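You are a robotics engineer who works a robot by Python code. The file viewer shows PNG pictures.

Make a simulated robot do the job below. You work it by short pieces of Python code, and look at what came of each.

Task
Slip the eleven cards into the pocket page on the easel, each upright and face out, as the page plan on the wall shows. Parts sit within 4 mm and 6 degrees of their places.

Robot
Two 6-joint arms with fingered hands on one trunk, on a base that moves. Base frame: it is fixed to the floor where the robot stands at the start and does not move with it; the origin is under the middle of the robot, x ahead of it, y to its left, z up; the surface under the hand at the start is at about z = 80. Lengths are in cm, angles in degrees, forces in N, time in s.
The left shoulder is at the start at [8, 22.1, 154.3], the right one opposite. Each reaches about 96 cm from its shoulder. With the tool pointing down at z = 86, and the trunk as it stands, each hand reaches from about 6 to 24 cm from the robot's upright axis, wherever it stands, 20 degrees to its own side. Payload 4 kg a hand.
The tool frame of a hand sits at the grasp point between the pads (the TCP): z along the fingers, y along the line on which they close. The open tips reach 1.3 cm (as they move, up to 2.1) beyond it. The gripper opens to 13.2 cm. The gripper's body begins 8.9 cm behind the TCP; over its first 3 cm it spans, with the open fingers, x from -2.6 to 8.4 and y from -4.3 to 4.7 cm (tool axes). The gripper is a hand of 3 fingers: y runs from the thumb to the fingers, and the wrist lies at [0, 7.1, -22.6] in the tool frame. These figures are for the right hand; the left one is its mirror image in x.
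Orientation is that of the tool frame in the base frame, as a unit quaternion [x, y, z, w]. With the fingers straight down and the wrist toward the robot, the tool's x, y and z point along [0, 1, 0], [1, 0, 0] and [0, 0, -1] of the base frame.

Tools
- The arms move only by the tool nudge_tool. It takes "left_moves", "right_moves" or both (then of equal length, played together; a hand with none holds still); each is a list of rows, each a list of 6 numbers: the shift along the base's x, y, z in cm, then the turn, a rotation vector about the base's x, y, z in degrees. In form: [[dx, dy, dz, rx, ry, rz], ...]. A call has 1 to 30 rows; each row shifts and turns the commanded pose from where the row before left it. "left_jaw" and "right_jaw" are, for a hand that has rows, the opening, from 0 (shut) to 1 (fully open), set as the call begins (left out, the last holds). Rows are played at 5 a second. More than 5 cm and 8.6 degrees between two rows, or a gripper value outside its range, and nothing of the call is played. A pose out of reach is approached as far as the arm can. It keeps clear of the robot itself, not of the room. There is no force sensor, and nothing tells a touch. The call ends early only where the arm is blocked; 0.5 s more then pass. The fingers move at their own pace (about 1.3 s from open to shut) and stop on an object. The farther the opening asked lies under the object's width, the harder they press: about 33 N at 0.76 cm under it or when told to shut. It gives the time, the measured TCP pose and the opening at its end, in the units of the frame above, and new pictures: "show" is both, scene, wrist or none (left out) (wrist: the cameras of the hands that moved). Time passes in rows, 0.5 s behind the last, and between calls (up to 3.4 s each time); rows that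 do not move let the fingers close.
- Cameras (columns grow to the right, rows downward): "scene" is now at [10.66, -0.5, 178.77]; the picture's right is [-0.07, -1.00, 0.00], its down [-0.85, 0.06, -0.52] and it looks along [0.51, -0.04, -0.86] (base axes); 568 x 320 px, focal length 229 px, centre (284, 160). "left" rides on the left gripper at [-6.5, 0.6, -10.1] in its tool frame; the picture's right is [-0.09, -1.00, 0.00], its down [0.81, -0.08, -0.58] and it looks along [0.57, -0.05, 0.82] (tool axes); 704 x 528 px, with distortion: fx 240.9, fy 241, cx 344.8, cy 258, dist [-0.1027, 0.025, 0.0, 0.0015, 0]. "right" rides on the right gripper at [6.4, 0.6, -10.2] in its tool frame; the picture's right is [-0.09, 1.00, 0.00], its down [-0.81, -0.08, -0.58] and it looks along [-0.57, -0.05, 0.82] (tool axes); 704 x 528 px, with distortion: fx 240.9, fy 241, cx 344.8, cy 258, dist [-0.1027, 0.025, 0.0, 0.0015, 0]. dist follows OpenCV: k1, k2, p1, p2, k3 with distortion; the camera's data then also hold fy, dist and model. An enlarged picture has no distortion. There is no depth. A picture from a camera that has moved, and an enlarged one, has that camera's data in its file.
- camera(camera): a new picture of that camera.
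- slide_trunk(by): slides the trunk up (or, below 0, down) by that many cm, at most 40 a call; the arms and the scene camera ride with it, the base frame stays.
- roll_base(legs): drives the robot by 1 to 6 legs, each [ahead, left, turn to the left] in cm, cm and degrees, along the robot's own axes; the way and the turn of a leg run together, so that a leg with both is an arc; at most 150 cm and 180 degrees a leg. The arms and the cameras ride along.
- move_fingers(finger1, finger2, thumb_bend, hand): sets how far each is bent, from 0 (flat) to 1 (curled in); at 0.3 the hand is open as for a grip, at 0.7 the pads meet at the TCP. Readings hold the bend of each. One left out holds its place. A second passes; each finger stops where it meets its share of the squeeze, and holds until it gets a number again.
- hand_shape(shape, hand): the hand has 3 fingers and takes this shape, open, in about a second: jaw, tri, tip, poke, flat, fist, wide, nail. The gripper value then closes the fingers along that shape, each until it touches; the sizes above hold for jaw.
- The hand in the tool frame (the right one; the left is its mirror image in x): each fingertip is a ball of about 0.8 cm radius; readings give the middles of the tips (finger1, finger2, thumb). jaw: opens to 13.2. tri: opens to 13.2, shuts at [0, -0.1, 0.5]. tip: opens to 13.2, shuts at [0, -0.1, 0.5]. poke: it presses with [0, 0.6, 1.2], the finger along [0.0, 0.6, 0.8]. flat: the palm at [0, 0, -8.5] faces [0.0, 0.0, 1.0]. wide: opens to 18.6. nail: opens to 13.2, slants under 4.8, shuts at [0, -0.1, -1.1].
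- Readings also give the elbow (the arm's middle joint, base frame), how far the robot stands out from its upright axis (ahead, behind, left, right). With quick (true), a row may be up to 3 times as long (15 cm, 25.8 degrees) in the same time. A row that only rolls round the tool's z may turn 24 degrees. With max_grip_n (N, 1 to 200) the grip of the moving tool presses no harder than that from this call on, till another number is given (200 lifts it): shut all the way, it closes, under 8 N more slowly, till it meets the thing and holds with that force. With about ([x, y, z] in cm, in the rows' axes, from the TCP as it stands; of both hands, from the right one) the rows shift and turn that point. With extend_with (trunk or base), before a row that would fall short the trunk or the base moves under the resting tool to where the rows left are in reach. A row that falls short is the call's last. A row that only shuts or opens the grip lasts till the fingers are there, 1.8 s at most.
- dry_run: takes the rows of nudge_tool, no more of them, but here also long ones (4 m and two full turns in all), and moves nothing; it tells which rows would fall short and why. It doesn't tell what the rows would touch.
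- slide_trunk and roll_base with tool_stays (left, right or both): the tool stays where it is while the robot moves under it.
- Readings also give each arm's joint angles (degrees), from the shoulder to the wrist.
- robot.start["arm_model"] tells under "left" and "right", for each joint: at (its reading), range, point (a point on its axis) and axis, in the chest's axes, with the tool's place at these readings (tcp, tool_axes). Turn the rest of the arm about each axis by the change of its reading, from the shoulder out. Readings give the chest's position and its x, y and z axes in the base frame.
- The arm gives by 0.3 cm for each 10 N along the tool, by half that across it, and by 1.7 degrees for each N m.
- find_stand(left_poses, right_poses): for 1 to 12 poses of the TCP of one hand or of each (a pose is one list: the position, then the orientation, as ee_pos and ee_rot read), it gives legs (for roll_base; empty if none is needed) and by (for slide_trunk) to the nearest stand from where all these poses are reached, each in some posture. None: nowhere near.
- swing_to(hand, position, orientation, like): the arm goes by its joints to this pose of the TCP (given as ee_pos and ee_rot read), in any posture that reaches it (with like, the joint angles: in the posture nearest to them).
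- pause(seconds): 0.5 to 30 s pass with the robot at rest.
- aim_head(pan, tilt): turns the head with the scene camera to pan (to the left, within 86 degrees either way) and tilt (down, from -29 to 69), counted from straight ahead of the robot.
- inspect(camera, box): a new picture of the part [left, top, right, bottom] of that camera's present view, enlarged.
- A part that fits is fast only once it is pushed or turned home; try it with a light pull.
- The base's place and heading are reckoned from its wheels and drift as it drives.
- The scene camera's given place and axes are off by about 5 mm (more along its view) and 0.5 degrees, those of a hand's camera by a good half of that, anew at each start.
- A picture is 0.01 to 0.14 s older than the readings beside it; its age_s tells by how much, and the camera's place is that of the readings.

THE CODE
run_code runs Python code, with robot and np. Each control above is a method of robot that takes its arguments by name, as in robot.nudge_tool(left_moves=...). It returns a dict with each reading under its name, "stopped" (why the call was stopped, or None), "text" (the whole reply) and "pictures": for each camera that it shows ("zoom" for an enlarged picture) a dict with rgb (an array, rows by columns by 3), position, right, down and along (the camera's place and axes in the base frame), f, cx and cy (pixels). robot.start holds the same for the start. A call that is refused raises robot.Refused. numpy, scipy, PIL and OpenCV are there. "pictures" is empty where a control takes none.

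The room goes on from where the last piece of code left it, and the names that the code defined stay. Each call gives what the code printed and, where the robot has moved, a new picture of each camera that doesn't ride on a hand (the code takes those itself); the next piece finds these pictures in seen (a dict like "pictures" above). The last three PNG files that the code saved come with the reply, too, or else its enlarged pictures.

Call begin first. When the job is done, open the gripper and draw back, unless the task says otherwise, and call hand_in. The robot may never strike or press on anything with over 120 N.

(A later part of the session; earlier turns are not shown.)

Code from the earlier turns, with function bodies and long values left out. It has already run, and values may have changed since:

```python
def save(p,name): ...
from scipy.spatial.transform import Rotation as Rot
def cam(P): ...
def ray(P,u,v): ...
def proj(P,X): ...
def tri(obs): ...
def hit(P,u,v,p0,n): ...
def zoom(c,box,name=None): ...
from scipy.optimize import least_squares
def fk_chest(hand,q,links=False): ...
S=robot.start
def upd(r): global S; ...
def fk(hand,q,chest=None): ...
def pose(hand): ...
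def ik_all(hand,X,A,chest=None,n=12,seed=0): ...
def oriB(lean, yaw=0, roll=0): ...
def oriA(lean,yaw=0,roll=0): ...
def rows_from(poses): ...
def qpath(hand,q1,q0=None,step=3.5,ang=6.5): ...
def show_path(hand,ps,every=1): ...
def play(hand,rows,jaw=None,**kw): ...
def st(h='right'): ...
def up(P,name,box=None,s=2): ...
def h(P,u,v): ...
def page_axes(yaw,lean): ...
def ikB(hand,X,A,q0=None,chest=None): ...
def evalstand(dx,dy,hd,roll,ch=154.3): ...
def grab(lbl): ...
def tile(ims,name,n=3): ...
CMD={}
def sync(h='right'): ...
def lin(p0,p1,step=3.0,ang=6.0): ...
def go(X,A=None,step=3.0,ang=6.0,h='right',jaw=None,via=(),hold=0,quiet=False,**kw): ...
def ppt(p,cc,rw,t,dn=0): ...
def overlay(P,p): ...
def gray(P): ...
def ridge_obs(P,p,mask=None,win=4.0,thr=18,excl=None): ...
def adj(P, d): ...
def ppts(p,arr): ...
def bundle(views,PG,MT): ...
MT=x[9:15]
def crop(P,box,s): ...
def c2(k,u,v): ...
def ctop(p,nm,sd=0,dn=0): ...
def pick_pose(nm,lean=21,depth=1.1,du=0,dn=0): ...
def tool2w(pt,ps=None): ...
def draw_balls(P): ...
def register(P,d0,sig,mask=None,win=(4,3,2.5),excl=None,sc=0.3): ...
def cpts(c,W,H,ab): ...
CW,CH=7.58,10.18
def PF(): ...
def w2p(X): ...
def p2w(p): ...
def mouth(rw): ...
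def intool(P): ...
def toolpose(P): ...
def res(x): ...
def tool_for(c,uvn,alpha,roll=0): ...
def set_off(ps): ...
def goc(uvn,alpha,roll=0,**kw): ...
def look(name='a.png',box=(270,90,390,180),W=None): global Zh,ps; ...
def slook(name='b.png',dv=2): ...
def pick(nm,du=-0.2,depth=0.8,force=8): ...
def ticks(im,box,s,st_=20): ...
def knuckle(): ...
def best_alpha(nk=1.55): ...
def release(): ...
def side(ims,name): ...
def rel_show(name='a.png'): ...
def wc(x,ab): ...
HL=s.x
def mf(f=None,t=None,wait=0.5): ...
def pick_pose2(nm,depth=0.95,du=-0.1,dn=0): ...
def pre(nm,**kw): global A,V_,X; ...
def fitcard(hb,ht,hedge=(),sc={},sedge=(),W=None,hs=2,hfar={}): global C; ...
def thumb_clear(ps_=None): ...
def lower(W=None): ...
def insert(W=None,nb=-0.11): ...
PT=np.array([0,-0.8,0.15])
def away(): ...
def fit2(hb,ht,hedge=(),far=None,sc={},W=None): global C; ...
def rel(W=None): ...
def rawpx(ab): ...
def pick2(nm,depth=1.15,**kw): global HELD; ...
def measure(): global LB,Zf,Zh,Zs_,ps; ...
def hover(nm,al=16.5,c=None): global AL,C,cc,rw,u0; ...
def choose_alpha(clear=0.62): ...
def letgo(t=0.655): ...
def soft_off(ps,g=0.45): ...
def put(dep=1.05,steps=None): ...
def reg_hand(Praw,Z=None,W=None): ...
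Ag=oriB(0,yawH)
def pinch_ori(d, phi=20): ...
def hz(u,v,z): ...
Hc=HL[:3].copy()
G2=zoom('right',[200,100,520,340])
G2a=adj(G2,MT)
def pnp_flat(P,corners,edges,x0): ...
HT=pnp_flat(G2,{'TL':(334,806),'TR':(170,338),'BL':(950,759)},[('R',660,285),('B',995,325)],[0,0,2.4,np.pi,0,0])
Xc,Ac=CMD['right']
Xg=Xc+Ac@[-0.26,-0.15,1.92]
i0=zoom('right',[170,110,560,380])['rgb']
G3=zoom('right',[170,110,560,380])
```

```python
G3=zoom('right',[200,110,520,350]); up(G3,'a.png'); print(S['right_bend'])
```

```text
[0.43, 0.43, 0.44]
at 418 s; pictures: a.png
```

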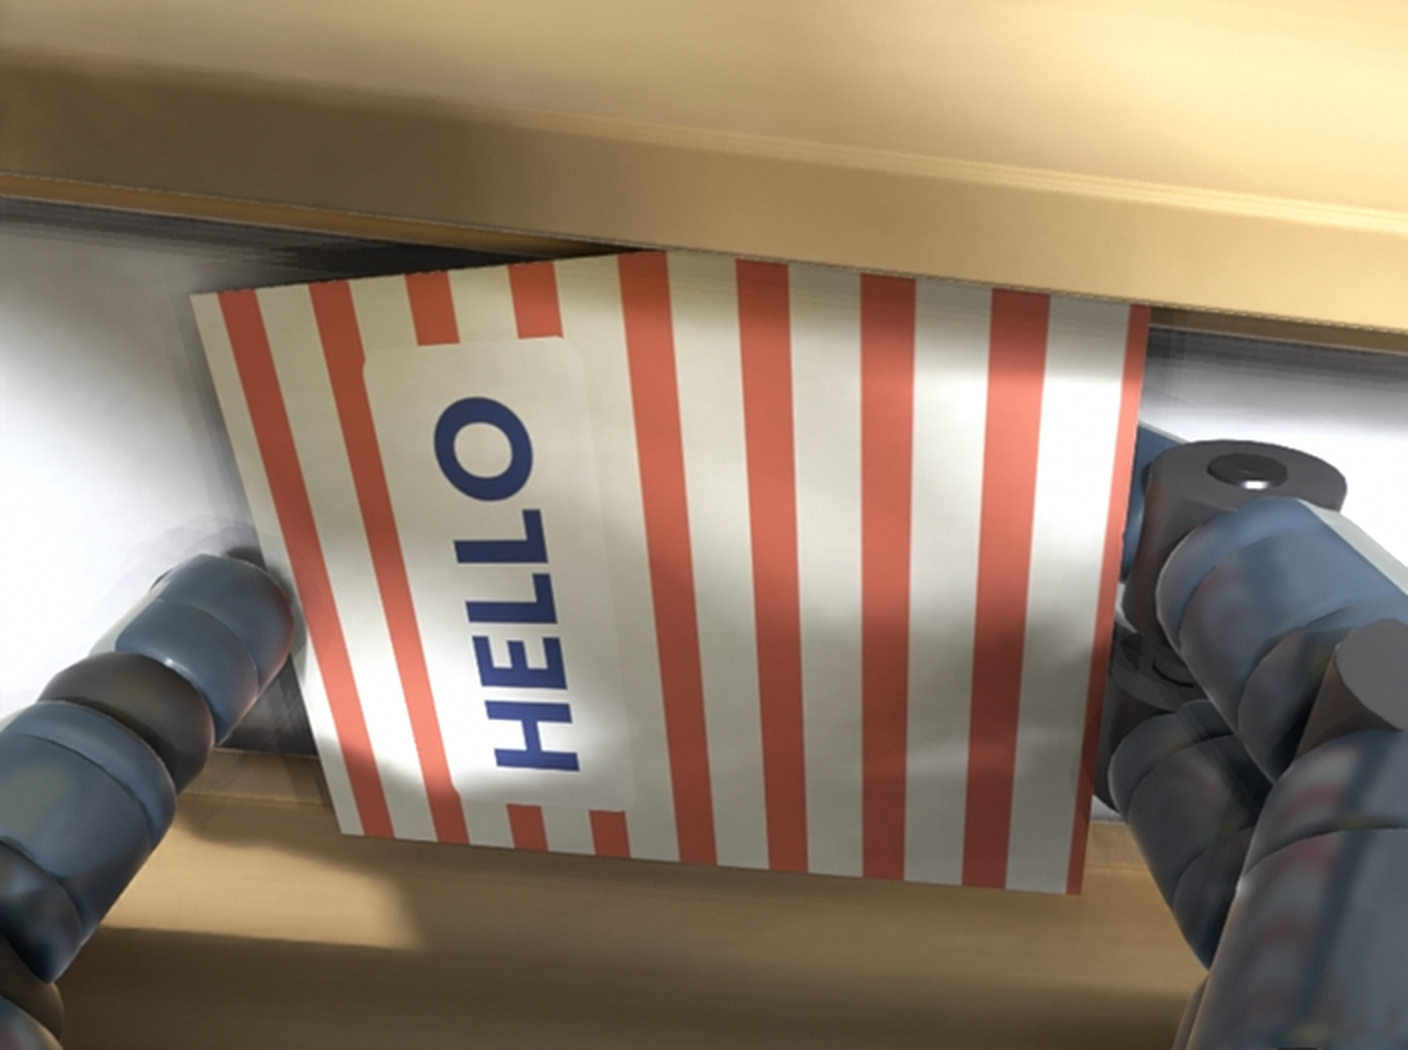

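```python
HT=pnp_flat(G3,{'TL':(342,833),'TR':(190,295),'BL':(1081,893)},[('R',660,251),('B',1149,307)],[0,0.5,0,np.pi-.15,0,0]); print(HT, S['right_fingertips'])
R_=Rot.from_rotvec(HT[3:]).as_matrix(); print([((np.array(t)-HT[:3])@R_).round(2) for t in S['right_fingertips']])
```

```text
[-0.8 -0.7  0.1  0.5  0.5 -0.1  0.1 -0. ]
TL [-3.855 -4.605  0.32 ]
TR [ 3.611 -4.674  1.628]
BR [ 4.125  5.202 -0.788]
BL [-3.341  5.27  -2.096]
[ 0.135  0.298 -0.234  2.887 -0.044  0.249] [[1.21, 5.31, 0.49], [-1.17, 5.22, 0.55], [0.06, -5.23, 0.37]]
[array([ 1.14, -4.74, -1.73]), array([-1.19, -4.52, -2.16]), array([0.08, 5.51, 0.75])]
at 418 s; pictures: none, as the robot has not moved
```

```python
def rz(a): return Rot.from_euler('z',a,degrees=True).as_matrix()
Xc,Ac=CMD['right']; print(Xc,tool2w(wc(HT,(0,1))),tool2w(wc(HT,(0,0))))
go(Xc+[0.1,-2.0,0],rz(-9)@Ac,step=.3,ang=1.2,hold=2); print(S['right_fingertips'])
G3=zoom('right',[200,110,520,350]); up(G3,'a.png')
```

```text
[63.829 -3.888 81.68 ] [64.592 -8.327 80.737] [62.421  1.332 83.108]
go [63.91 -5.7  81.69] err [-0.02  0.19  0.01] [-0.57 -0.12 -0.16] w 9.15 t 419.9
[[1.29, 5.3, 0.5], [-1.22, 5.42, 0.5], [0.03, -5.5, 0.37]]
at 420 s; pictures: scene, a.png
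```

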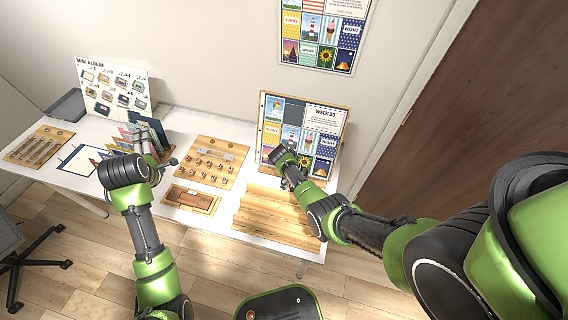

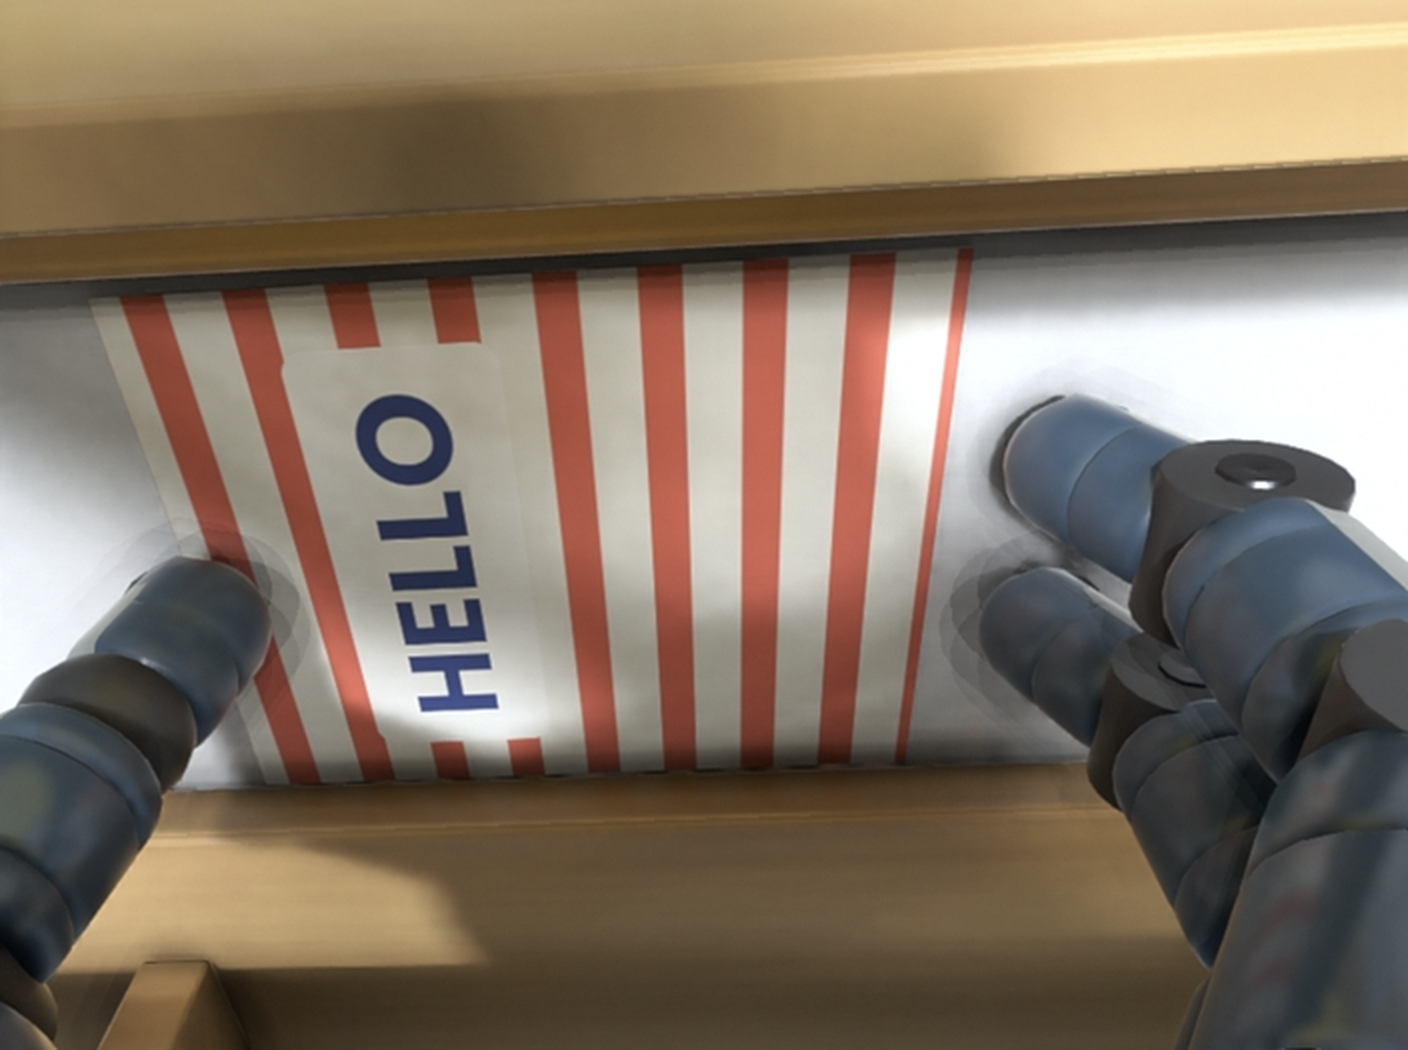

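```python
HT=pnp_flat(G3,{'TR':(91,300),'BR':(973,247)},[('T',268,785),('T',180,550),('B',905,762),('L',600,772)],[0,-1,1.6,np.pi,0,0]); print(HT)
psw=toolpose(adj(G3,MT)); print(psw[0],pose('right')[0])
for ab in [(-1,1),(1,1),(1,0),(-1,0)]: print(tool2w(wc(HT,ab),psw))
```

```text
[-0.3  0.1 -0.1  0.2  0.6 -0.6 -0.5 -0.5]
TL [-3.898 -6.129  1.524]
TR [ 3.676 -5.844  1.618]
BR [3.294 4.328 1.625]
BL [-4.28   4.044  1.531]
[-0.302 -0.9    1.574  3.142  0.059  0.02 ]
[63.65  -5.923 81.779] [63.91 -5.7  81.69]
[ 67.594 -12.036  80.311]
[ 60.018 -11.814  80.227]
[60.318 -1.639 80.116]
[67.894 -1.861 80.199]
at 420 s; pictures: none, as the robot has not moved
```

```python
Xc,Ac=CMD['right']; z0=Xc[2]; Ad=oriB(0,-92); gd=np.array([-0.042,-0.999,0])
go(Xc+[0,0,1.6],Ac,step=.8,quiet=True)
go([64.05,-5.6,z0+1.6],Ad,jaw=0.12,hold=10,max_grip_n=12); print(S['right_fingertips'])
go([64.05,-5.6,z0],Ad,step=.5,quiet=True); go([64.05,-5.6,z0-0.45],Ad,step=.15,hold=2); print(S['right_fingertips'])
i0=zoom('right',[200,110,520,350])['rgb']
go(CMD['right'][0]+gd*3+[-.12,0,0],Ad,step=.3,hold=2); print(S['right_fingertips'])
G3=zoom('right',[200,110,520,350]); tile([i0,G3['rgb']],'a.png',2)
```

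```text
go [64.01 -5.44 83.31] err [-0.04  0.16  0.03] [-0.34  0.12 -0.18] w 1.52 t 423.2
[[1.25, 1.61, 0.5], [-1.17, 1.59, 0.44], [0.07, -1.65, 0.44]]
go [63.93 -5.49 81.5 ] err [-0.12  0.11  0.27] [-0.23  0.12 -0.18] w 1.69 t 425.8
[[1.25, 1.61, 0.5], [-1.17, 1.59, 0.44], [0.07, -1.65, 0.44]]
go [63.71 -8.33 81.53] err [-0.09  0.27  0.3 ] [-0.23  0.   -0.18] w 1.69 t 428.5
[[1.25, 1.61, 0.5], [-1.23, 1.59, 0.55], [0.07, -1.65, 0.44]]
at 429 s; pictures: scene, a.png
```

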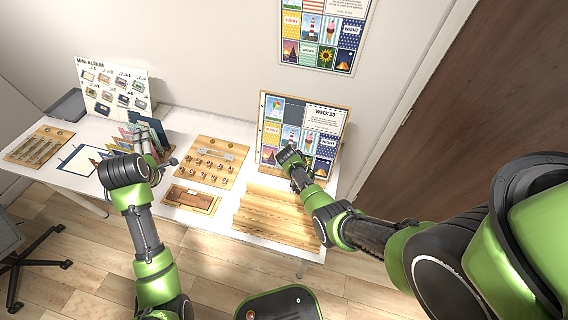

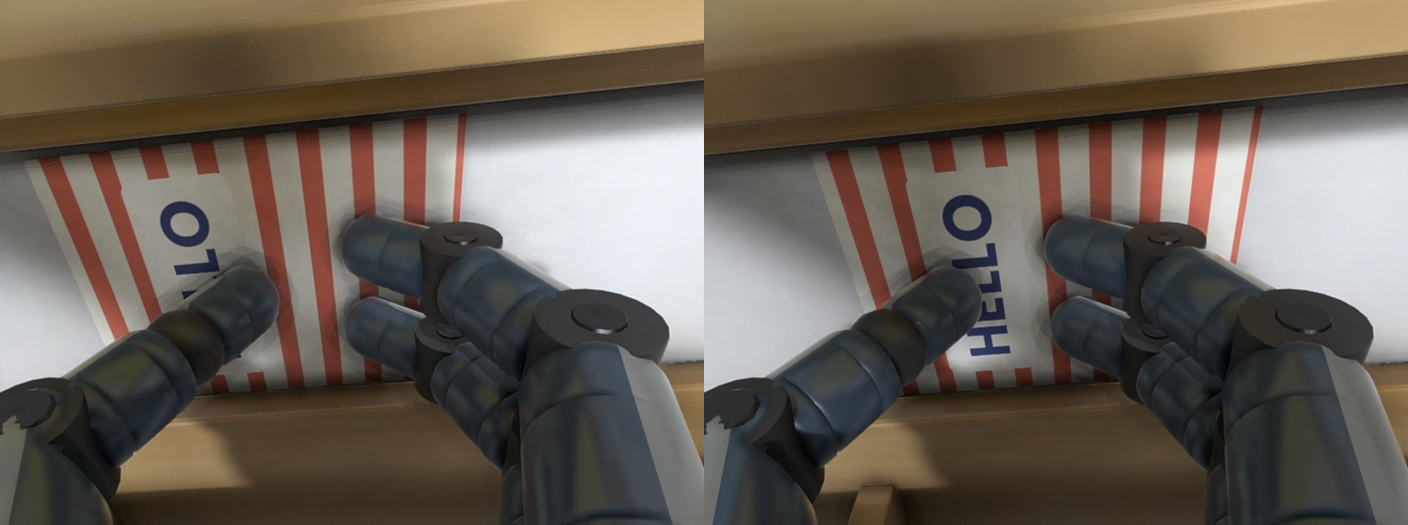

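```python
Xc=CMD['right'][0]; go([Xc[0],Xc[1],z0+1.5],Ad,step=.7,quiet=True)
mf(0.62,0.1,wait=2.0)
go([64.1,-2.7,z0+1.5],Ad,step=1.5,hold=1); print(S['right_fingertips'])
go([64.1,-2.7,z0],Ad,step=.5,quiet=True); go([64.1,-2.7,z0-0.3],Ad,step=.15,hold=2); print(S['right_fingertips'])
i0=zoom('right',[140,80,520,365])['rgb']
go(CMD['right'][0]+gd*5+[-.1,0,0],Ad,step=.3,hold=2); print(S['right_fingertips'])
G3=zoom('right',[140,80,520,365]); tile([i0,G3['rgb']],'a.png',2)
```

```text
0.62 0.1 [[1.18, 2.16, 0.55], [-1.23, 2.11, 0.43], [-0.01, -9.55, -0.74]] [0.62, 0.62, 0.09] 10.17
go [63.84 -2.66 83.2 ] err [-0.26  0.04  0.02] [-0.23  0.12 -0.18] w 10.18 t 434.8
[[1.18, 2.16, 0.55], [-1.23, 2.11, 0.43], [-0.01, -9.55, -0.74]]
go [64.03 -2.7  81.46] err [-0.07  0.    0.08] [-0.11  0.   -0.18] w 10.26 t 437.1
[[1.21, 2.11, 0.55], [-1.24, 2.15, 0.58], [-0.01, -9.55, -0.74]]
go [63.77 -7.61 81.54] err [-0.02  0.08  0.16] [-0.11  0.   -0.18] w 10.27 t 441.4
[[1.22, 2.22, 0.45], [-1.15, 1.98, 0.47], [-0.01, -9.55, -0.74]]
at 441 s; pictures: scene, a.png
```

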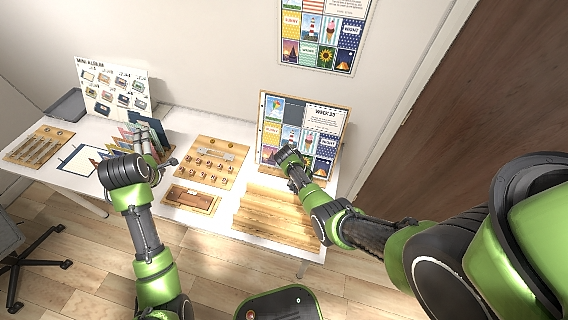

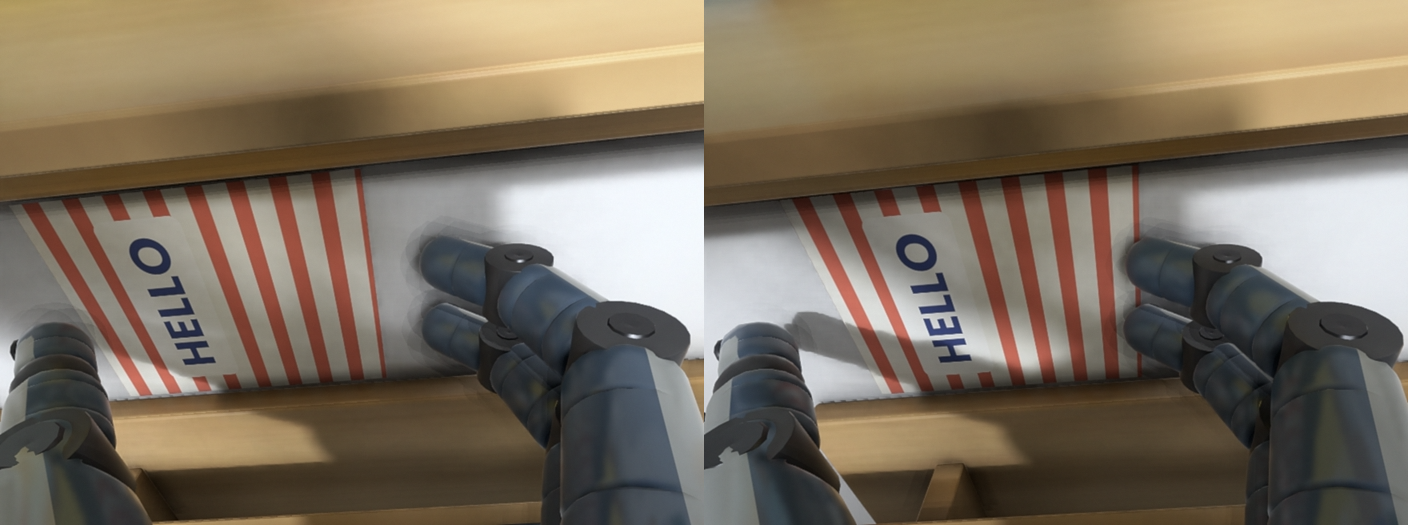

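```python
go(CMD['right'][0]+gd*8,Ad,step=.35,hold=2); print(S['right_fingertips'])
G3=zoom('right',[100,100,440,355]); up(G3,'a.png')
```

```text
go [ 63.57 -15.61  81.68] err [0.12 0.08 0.3 ] [ 0.11 -0.   -0.06] w 10.66 t 446.5
[[1.18, 2.45, 0.59], [-1.24, 2.07, 0.55], [-0.01, -9.55, -0.74]]
at 447 s; pictures: scene, a.png
```

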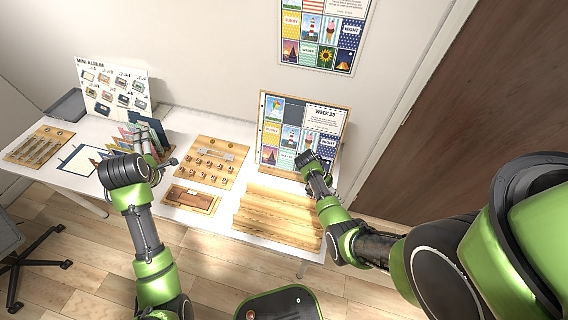

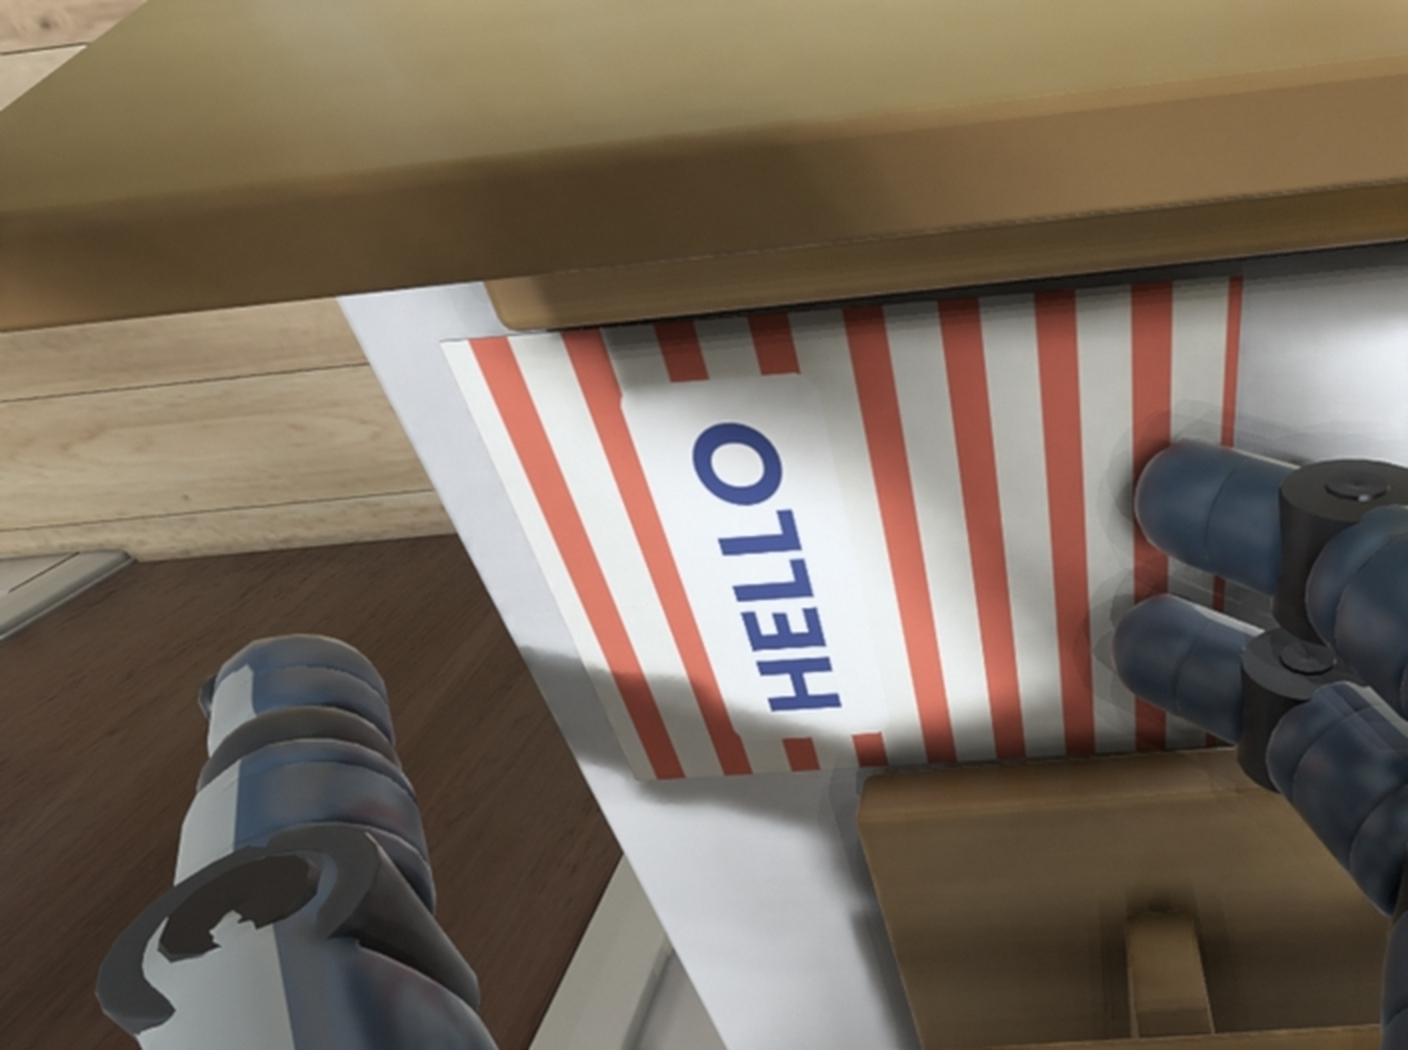

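```python
HT=pnp_flat(G3,{'TR':(441,342),'BR':(1243,276),'TL':(637,781)},[('B',1218,740)],[0,-2,1.4,np.pi,0,0])
psw=toolpose(adj(G3,MT)); cw=[tool2w(wc(HT,ab),psw) for ab in [(-1,1),(1,1),(1,0),(-1,0)]]; print(np.array(cw))
print('edge',[hit(*h(adj(G3,MT),u,v),cw[0],[0,0,1]) for u,v in [(337,300),(520,648),(725,1048)]])
yb=(cw[2][1]+cw[3][1])/2
Xc=CMD['right'][0]; go([Xc[0],Xc[1],z0+1.2],Ad,step=.6,quiet=True)
ys=yb-2.1+1.3; go([Xc[0]+.1,ys,z0+1.2],Ad,step=1,quiet=True); go([Xc[0]+.1,ys,z0-0.22],Ad,step=.3,hold=2); print(S['right_fingertips'])
go(CMD['right'][0]+gd*4.0,Ad,step=.3,hold=2); print(S['right_fingertips'])
G3=zoom('right',[100,100,440,355]); up(G3,'a.png')
```

```text
[ 0.2  0.4  0.1 -0.2 -0.5 -0.3 -0.1]
TL [-3.887 -7.084  1.438]
TR [ 3.692 -6.98   1.529]
BR [3.552 3.199 1.469]
BL [-4.027  3.094  1.377]
[[ 67.184 -22.999  80.162]
 [ 59.614 -22.619  80.083]
 [ 60.123 -12.452  80.167]
 [ 67.693 -12.832  80.246]]
edge [array([ 58.94 , -23.583,  80.162]), array([ 64.218, -23.73 ,  80.162]), array([ 75.503, -24.166,  80.162])]
go [ 63.35 -13.39  81.51] err [-0.2   0.05  0.05] [-0.11  0.   -0.18] w 10.22 t 451.7
[[1.22, 2.05, 0.52], [-1.24, 2.07, 0.55], [-0.01, -9.55, -0.74]]
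go [ 63.52 -17.44  81.46] err [ 0.13 -0.    0.  ] [ 0.    0.   -0.18] w 10.09 t 455.1
[[1.19, 1.95, 0.67], [-1.24, 2.07, 0.55], [-0.01, -9.55, -0.74]]
at 455 s; pictures: scene, a.png
```

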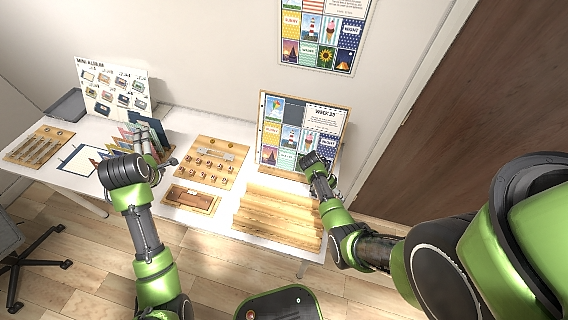

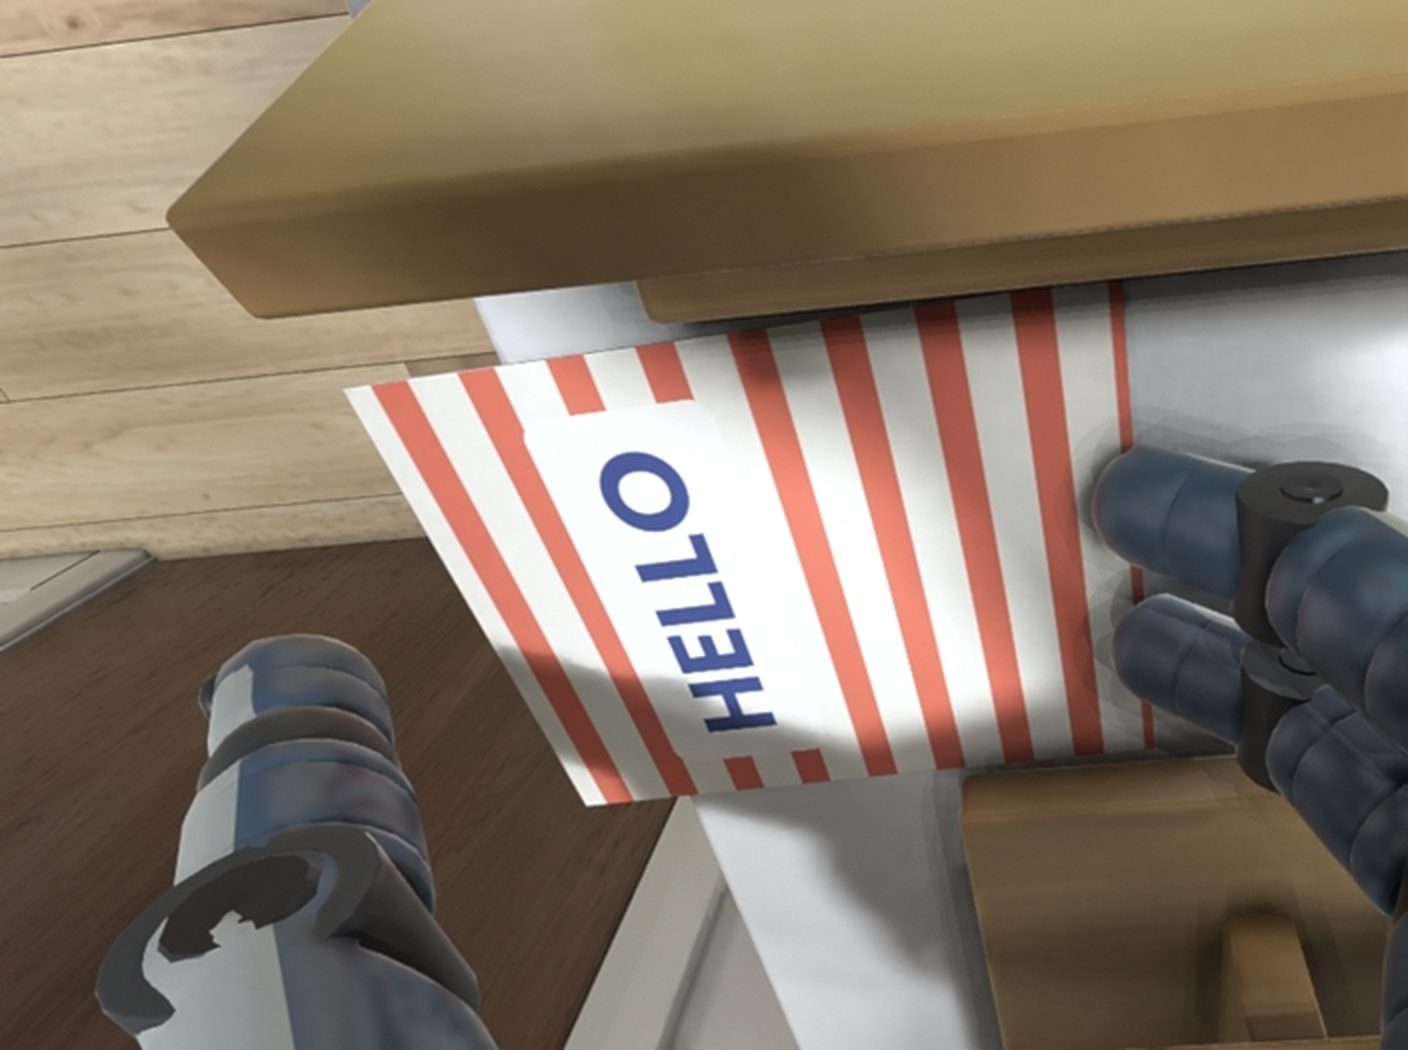

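```python
go(CMD['right'][0]+gd*1.3,Ad,step=.25,hold=2)
Xc=CMD['right'][0]; go(Xc+[0,0.2,0.8],Ad,step=.2,quiet=True); go(Xc+[0,0,3],Ad,step=.8,hold=2)
G3=zoom('right',[110,80,450,335]); up(G3,'a.png')
```

```text
go [ 63.23 -18.67  81.41] err [-0.1   0.07 -0.05] [ 0.    0.   -0.18] w 10.1 t 456.7
go [ 63.32 -18.79  84.52] err [-0.01 -0.05  0.06] [-0.12 -0.11 -0.18] w 10.05 t 459.3
at 459 s; pictures: scene, a.png
```

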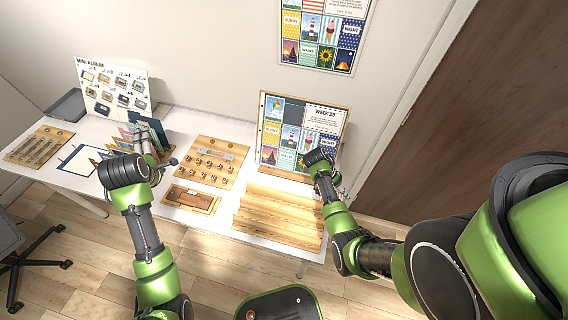

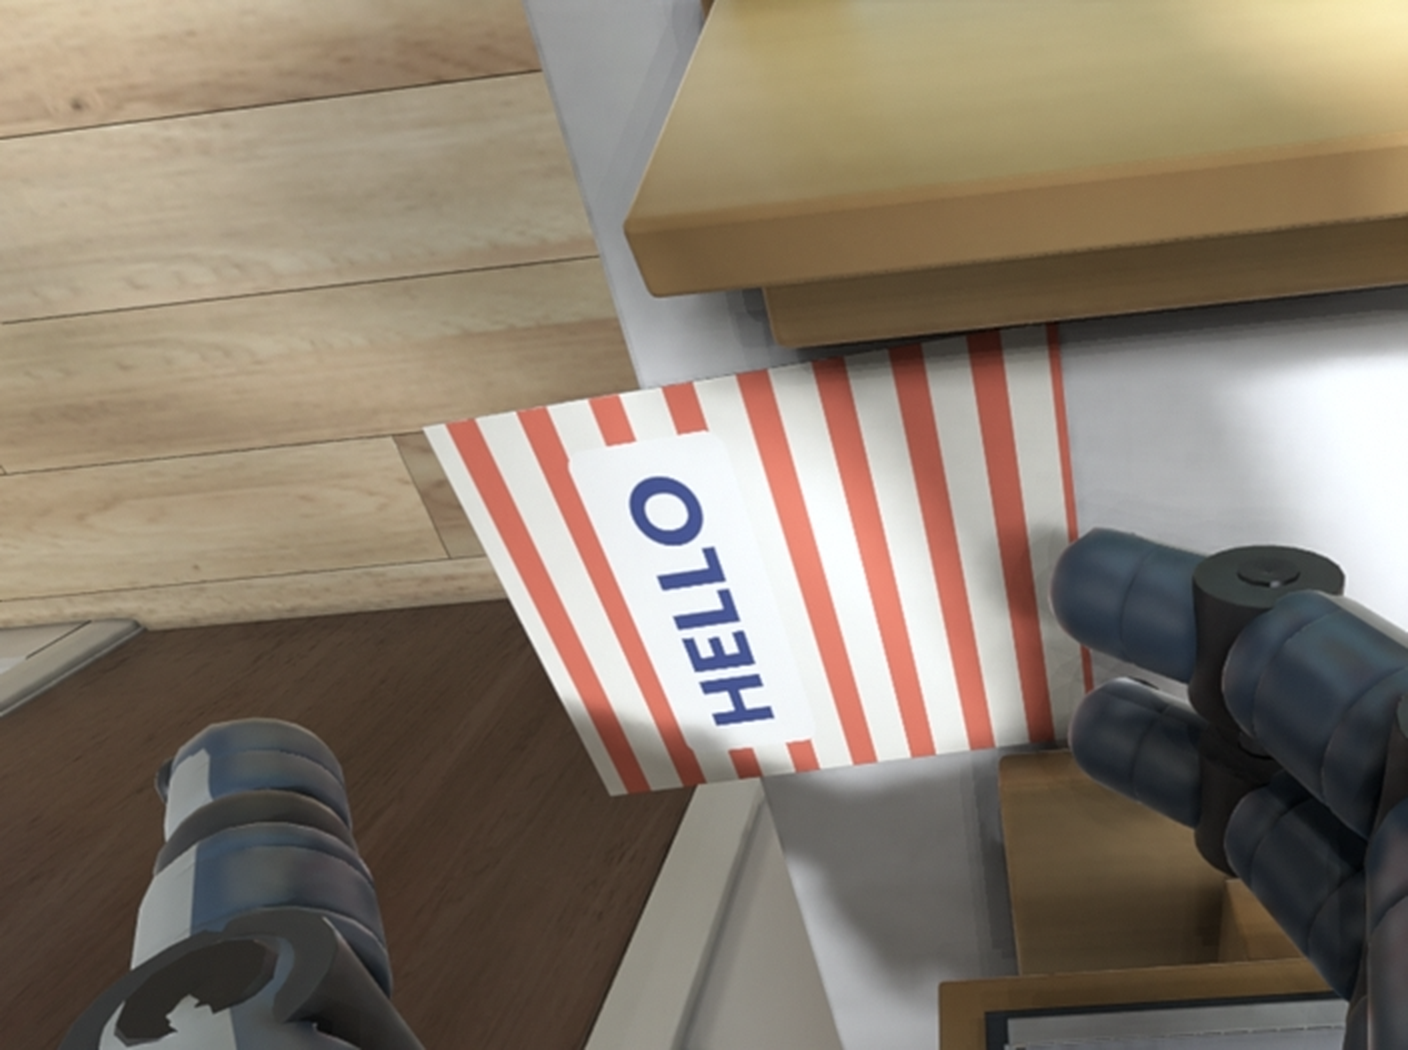

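```python
HT=pnp_flat(G3,{'TR':(423,428),'TL':(610,796),'BR':(1057,323)},[('B',1093,680),('L',1000,747)],[0,-3,4.4,np.pi,0,0])
psw=toolpose(adj(G3,MT)); cw=np.array([tool2w(wc(HT,ab),psw) for ab in [(-1,1),(1,1),(1,0),(-1,0)]]); print(cw,psw[0]-CMD['right'][0])
print('edge',[hit(*h(adj(G3,MT),u,v),cw[0],[0,0,1]) for u,v in [(640,386),(763,780)]])
top=cw[:2].mean(0); dd=cw[2:].mean(0)-top; dd[2]=0; dd/=np.linalg.norm(dd); top[2]=cw[:,2].mean(); print(top,dd)
Ap=pinch_ori(dd[:2]); Xp=top+dd*1.15-Ap@PT; print(Xp,Ap)
Xc=CMD['right'][0]; go(Xc+[0,0,5],Ad,step=1.5,quiet=True)
mf(0.62,0.5,wait=1.0)
go([63.4,-33,91],Ad,step=2.5)
upd(robot.slide_trunk(by=-3)); sync('right'); sync('left'); print(CMD['right'][0])
go(Xp-dd*8+[0,0,4],Ap,step=2,ang=5); go(Xp-dd*5,Ap,step=1.5,hold=1); print(S['right_joint angles'])
mf(0.69,0.585,wait=1.0)
G4=zoom('right',[220,90,480,285]); up(G4,'a.png')
G4a=adj(G4,MT); print([(proj(G4a,c_)[0]*2+.5).round() for c_ in cw])
```

```text
[ 0.1  0.4 -0.4 -0.3  0.1 -0.2 -0.   0.1]
TL [-4.591 -8.073  4.343]
TR [ 2.975 -8.528  4.391]
BR [3.587 1.634 4.354]
BL [-3.98   2.089  4.307]
[[ 67.532 -27.085  80.224]
 [ 59.954 -27.253  80.173]
 [ 59.728 -17.075  80.189]
 [ 67.306 -16.907  80.24 ]] [-0.084 -0.099  0.089]
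edge [array([ 59.771, -23.56 ,  80.224]), array([ 67.552, -23.797,  80.224])]
[ 63.743 -27.169  80.207] [-0.022  1.     0.   ]
[ 63.714 -25.886  81.01 ] [[-1.    -0.008 -0.021]
 [-0.022  0.342  0.939]
 [ 0.     0.94  -0.342]]
0.62 0.5 [[1.2, 2.08, 0.59], [-1.24, 2.07, 0.55], [-0.03, -5.97, 0.68]] [0.62, 0.62, 0.34] 6.67
go [ 63.41 -33.03  90.85] err [ 0.01 -0.03 -0.15] [ 0.    0.   -0.18] w 4.91 t 464.3
[ 63.39 -33.    88.05]
go [ 63.92 -33.86  84.81] err [ 0.03  0.02 -0.2 ] [-0.11  0.1  -0.22] w 4.91 t 469.5
go [ 63.65 -30.99  81.06] err [-0.18 -0.1   0.05] [-0.11  0.04 -0.13] w 4.91 t 470.8
[54.5, 19.3, 0.0, 46.0, 26.7, -81.0, -125.0]
0.69 0.585 [[1.21, 1.0, 0.56], [-1.25, 1.01, 0.59], [0.05, -2.95, 0.5]] [0.69, 0.69, 0.58] 2.52
[array([744., 934.]), array([691., 364.]), array([893., 222.]), array([894., 642.])]
at 473 s; pictures: scene, a.png
```

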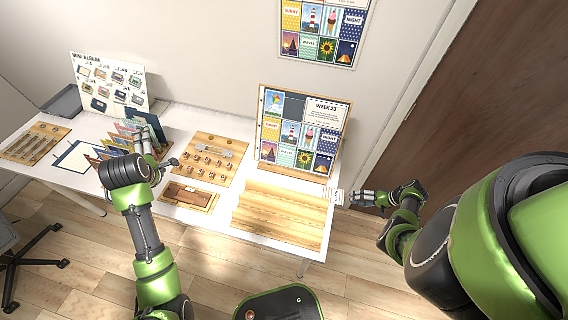

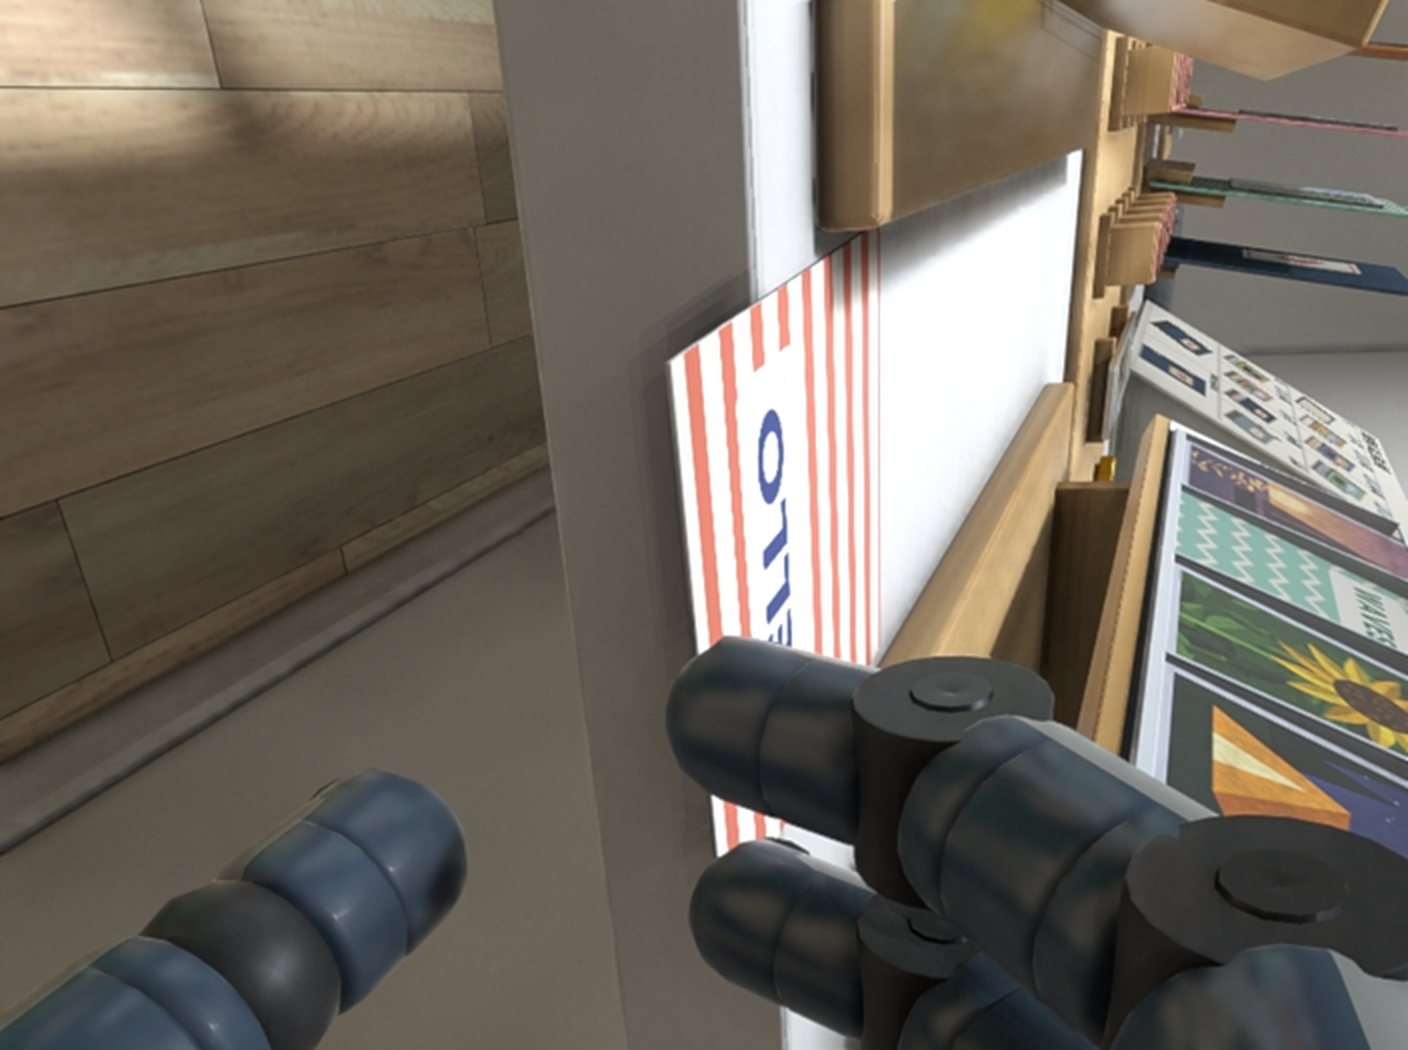

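```python
def fit_tool(P,corners,edges,c0,sig=(.5,.5,.4,2,1.5,1.5)):
    T=intool(P); key={'TL':(-1,1),'TR':(1,1),'BR':(1,0),'BL':(-1,0)}; E={'T':[(-1,1),(1,1)],'B':[(-1,0),(1,0)],'L':[(-1,0),(-1,1)],'R':[(1,0),(1,1)]}
    def res(x):
        out=[proj(T,cpts(x,CW,CH,key[k]))[0]-h(T,*v)[1:] for k,v in corners.items()]
        for k,u,v in edges:
            _,u,v=h(T,u,v); a,b=proj(T,cpts(x,CW,CH,E[k])); t=(b-a)/np.linalg.norm(b-a); out.append([t[0]*(v-a[1])-t[1]*(u-a[0])])
        out.append((x-c0)/sig); return np.concatenate(out)
    s=least_squares(res,c0); print(s.x,s.fun.round(1)); return s.x
Xc,Ac=pose('right'); c0=np.r_[(cw[2:].mean(0)-Xc)@Ac,-20,0,0]; print(c0)
ct=fit_tool(G4,{'TR':(669,362)},[('T',718,855),('R',866,231),('B',880,240),('B',880,650)],c0)
grip=cpts(ct,CW,CH,(0,1-1.3/CH))[0]; shift=CMD['right'][1]@(grip-PT); print(grip,shift)
Xc,Ac=CMD['right']; Xt=Xc+shift
go(Xt-dd*2.6,Ac,step=.8,quiet=True); go(Xt,Ac,step=.5,hold=2)
upd(robot.nudge_tool(right_moves=[[0]*6],max_grip_n=8)); mf(0.705,0.595)
G5=zoom('right',[240,100,480,300]); side([G5['rgb'],zoom('scene',[300,170,395,224])['rgb']],'a.png')
```

```text
[ -0.135   4.019  13.436 -20.      0.      0.   ]
[ -0.116   3.972  13.448 -20.149   0.177  -0.252] [ 0.3 -0.   0.4 -0.   0.3 -0.4  0.  -0.1  0.  -0.1  0.1 -0.2]
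[-0.149  0.913  5.112] [ 0.033  5.25  -0.087]
go [ 63.82 -25.69  80.83] err [-0.04 -0.06 -0.09] [-0.11  0.04 -0.13] w 2.52 t 476.1
0.705 0.595 [[1.19, 0.78, 0.46], [-1.23, 0.76, 0.57], [0.05, -2.8, 0.37]] [0.7, 0.7, 0.59] 2.22
at 478 s; pictures: scene, a.png
```

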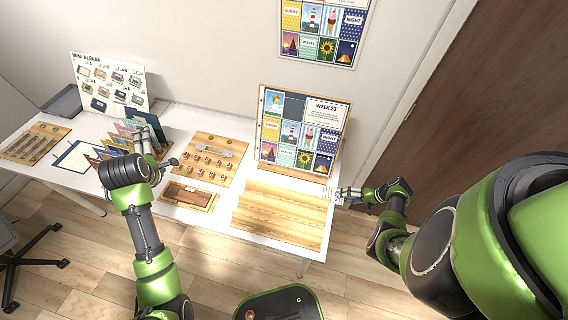

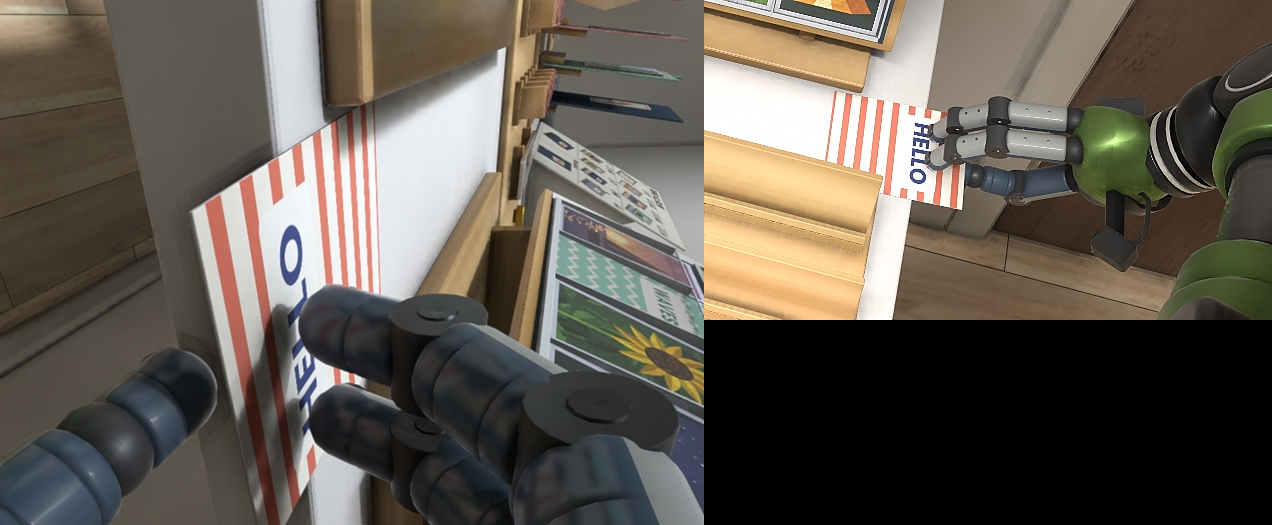

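```python
mf(0.757,0.72); i0=zoom('right',[240,100,480,300])['rgb']
Xc,Ac=CMD['right']; go(Xc+[0.05,0,2],Ac,step=.4,hold=3); print(S['right_fingertips'])
G5=zoom('right',[240,100,480,300]); tile([i0,G5['rgb']],'a.png',2); up(zoom('scene',[300,170,395,224]),'b.png')
```

```text
0.757 0.72 [[1.22, -0.02, -0.03], [-1.23, 0.05, -0.09], [0.03, -1.19, 0.55]] [0.74, 0.74, 0.69] 0.25
go [ 63.78 -25.81  82.76] err [-0.13 -0.18 -0.16] [-0.11  0.04 -0.13] w 0.27 t 481.5
[[1.12, 0.04, -0.01], [-1.13, 0.29, 0.01], [0.03, -1.19, 0.55]]
at 482 s; pictures: scene, a.png, b.png
```

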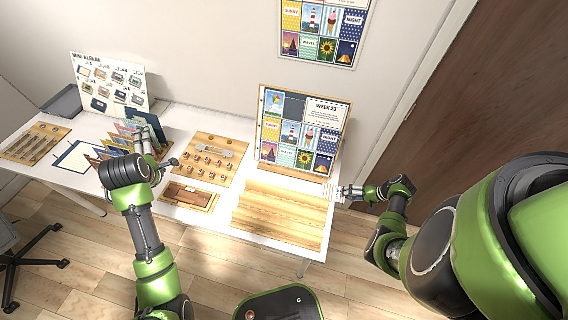

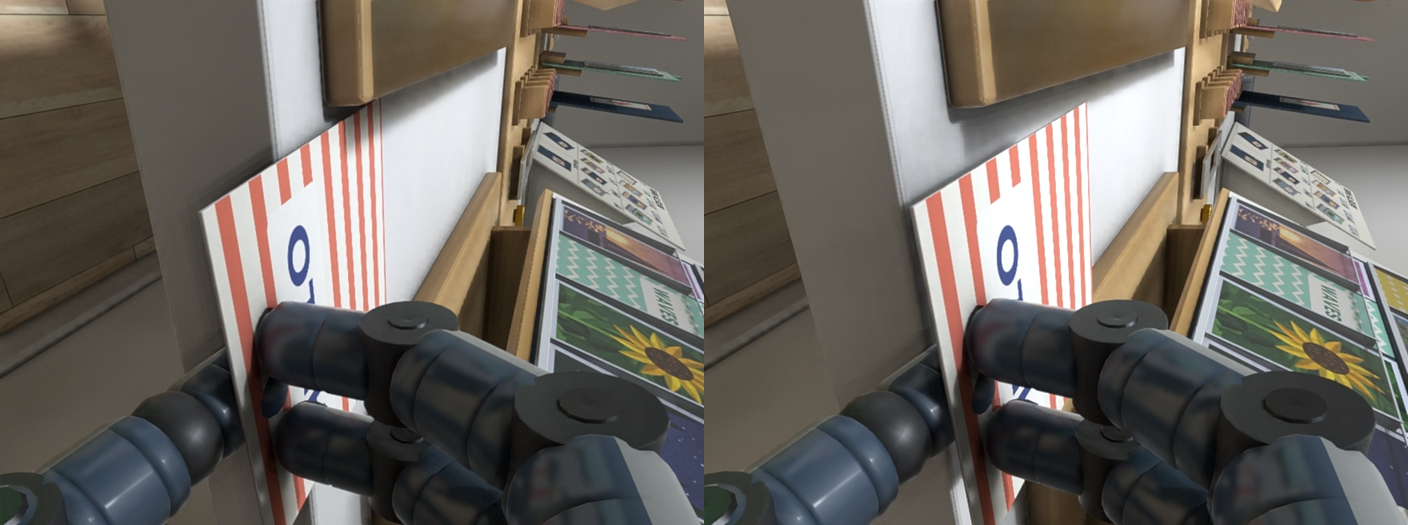

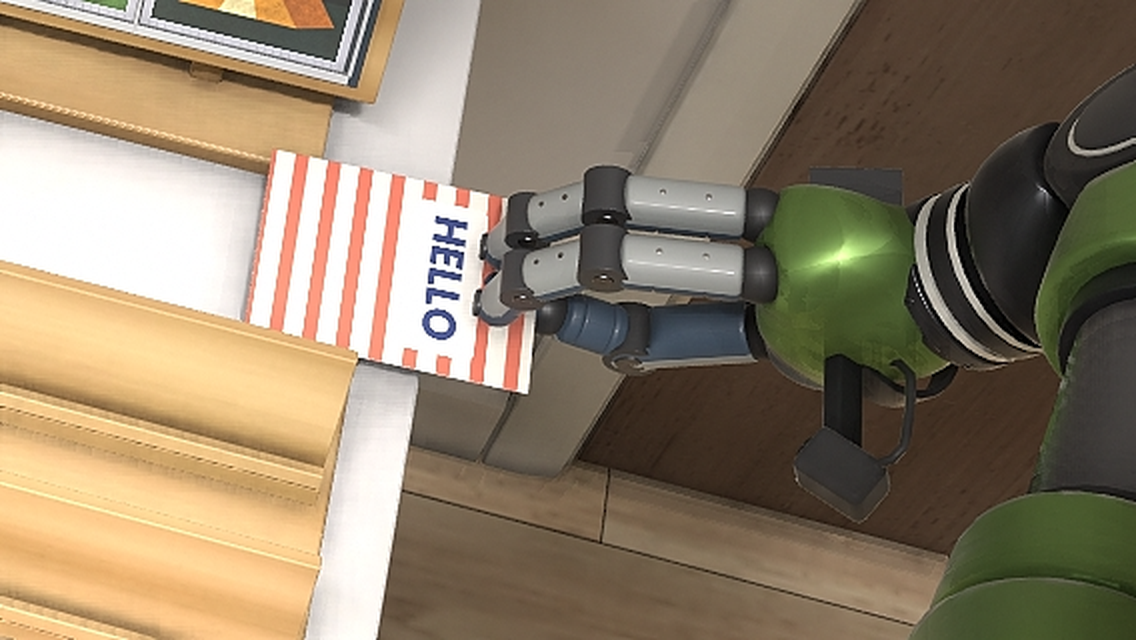

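```python
HELD=True; WNOW=CW; C0=np.array([-0.05,2.5,8.5,-20.5,0.0,-1.0])
Xc,Ac=CMD['right']; go(Xc+[0.3,0,9],Ac,step=1.2,quiet=True); go([61,-18,99],Ac,step=1.5,quiet=True)
upd(robot.slide_trunk(by=7)); sync('right'); sync('left'); print(S['chest position'],CMD['right'][0])
go([60,-4,110],oriB(-8,-2),step=1.5,ang=3,hold=1); print(S['right_fingertips'],S['right_joint angles'])
seen['scene']=robot.camera(camera='scene')['pictures']['scene']
hover('hello',12)
```

```text
[5.78, -14.07, 154.02] [ 60.89 -17.88 105.79]
go [ 60.23  -3.73 109.88] err [ 0.23  0.27 -0.12] [0.54 0.13 0.17] w 0.27 t 496.1
[[1.22, 0.08, 0.14], [-1.13, 0.29, 0.01], [0.03, -1.19, 0.55]] [-15.4, 3.6, 0.0, 117.5, -32.0, -84.2, -141.6]
[[1.22, 0.08, 0.14], [-1.13, 0.29, 0.01], [0.03, -1.19, 0.55]]
scene [-0.01 -0.   -0.    0.01 -0.02  0.01] (11, np.float64(0.05), np.float64(1.0))
pred hand [840. 339. 251. 728.] far [1254.  343.] scene [459.  77. 698. 123. 654. 411. 434. 365.]
at 501 s; pictures: scene, a.png, b.png
```

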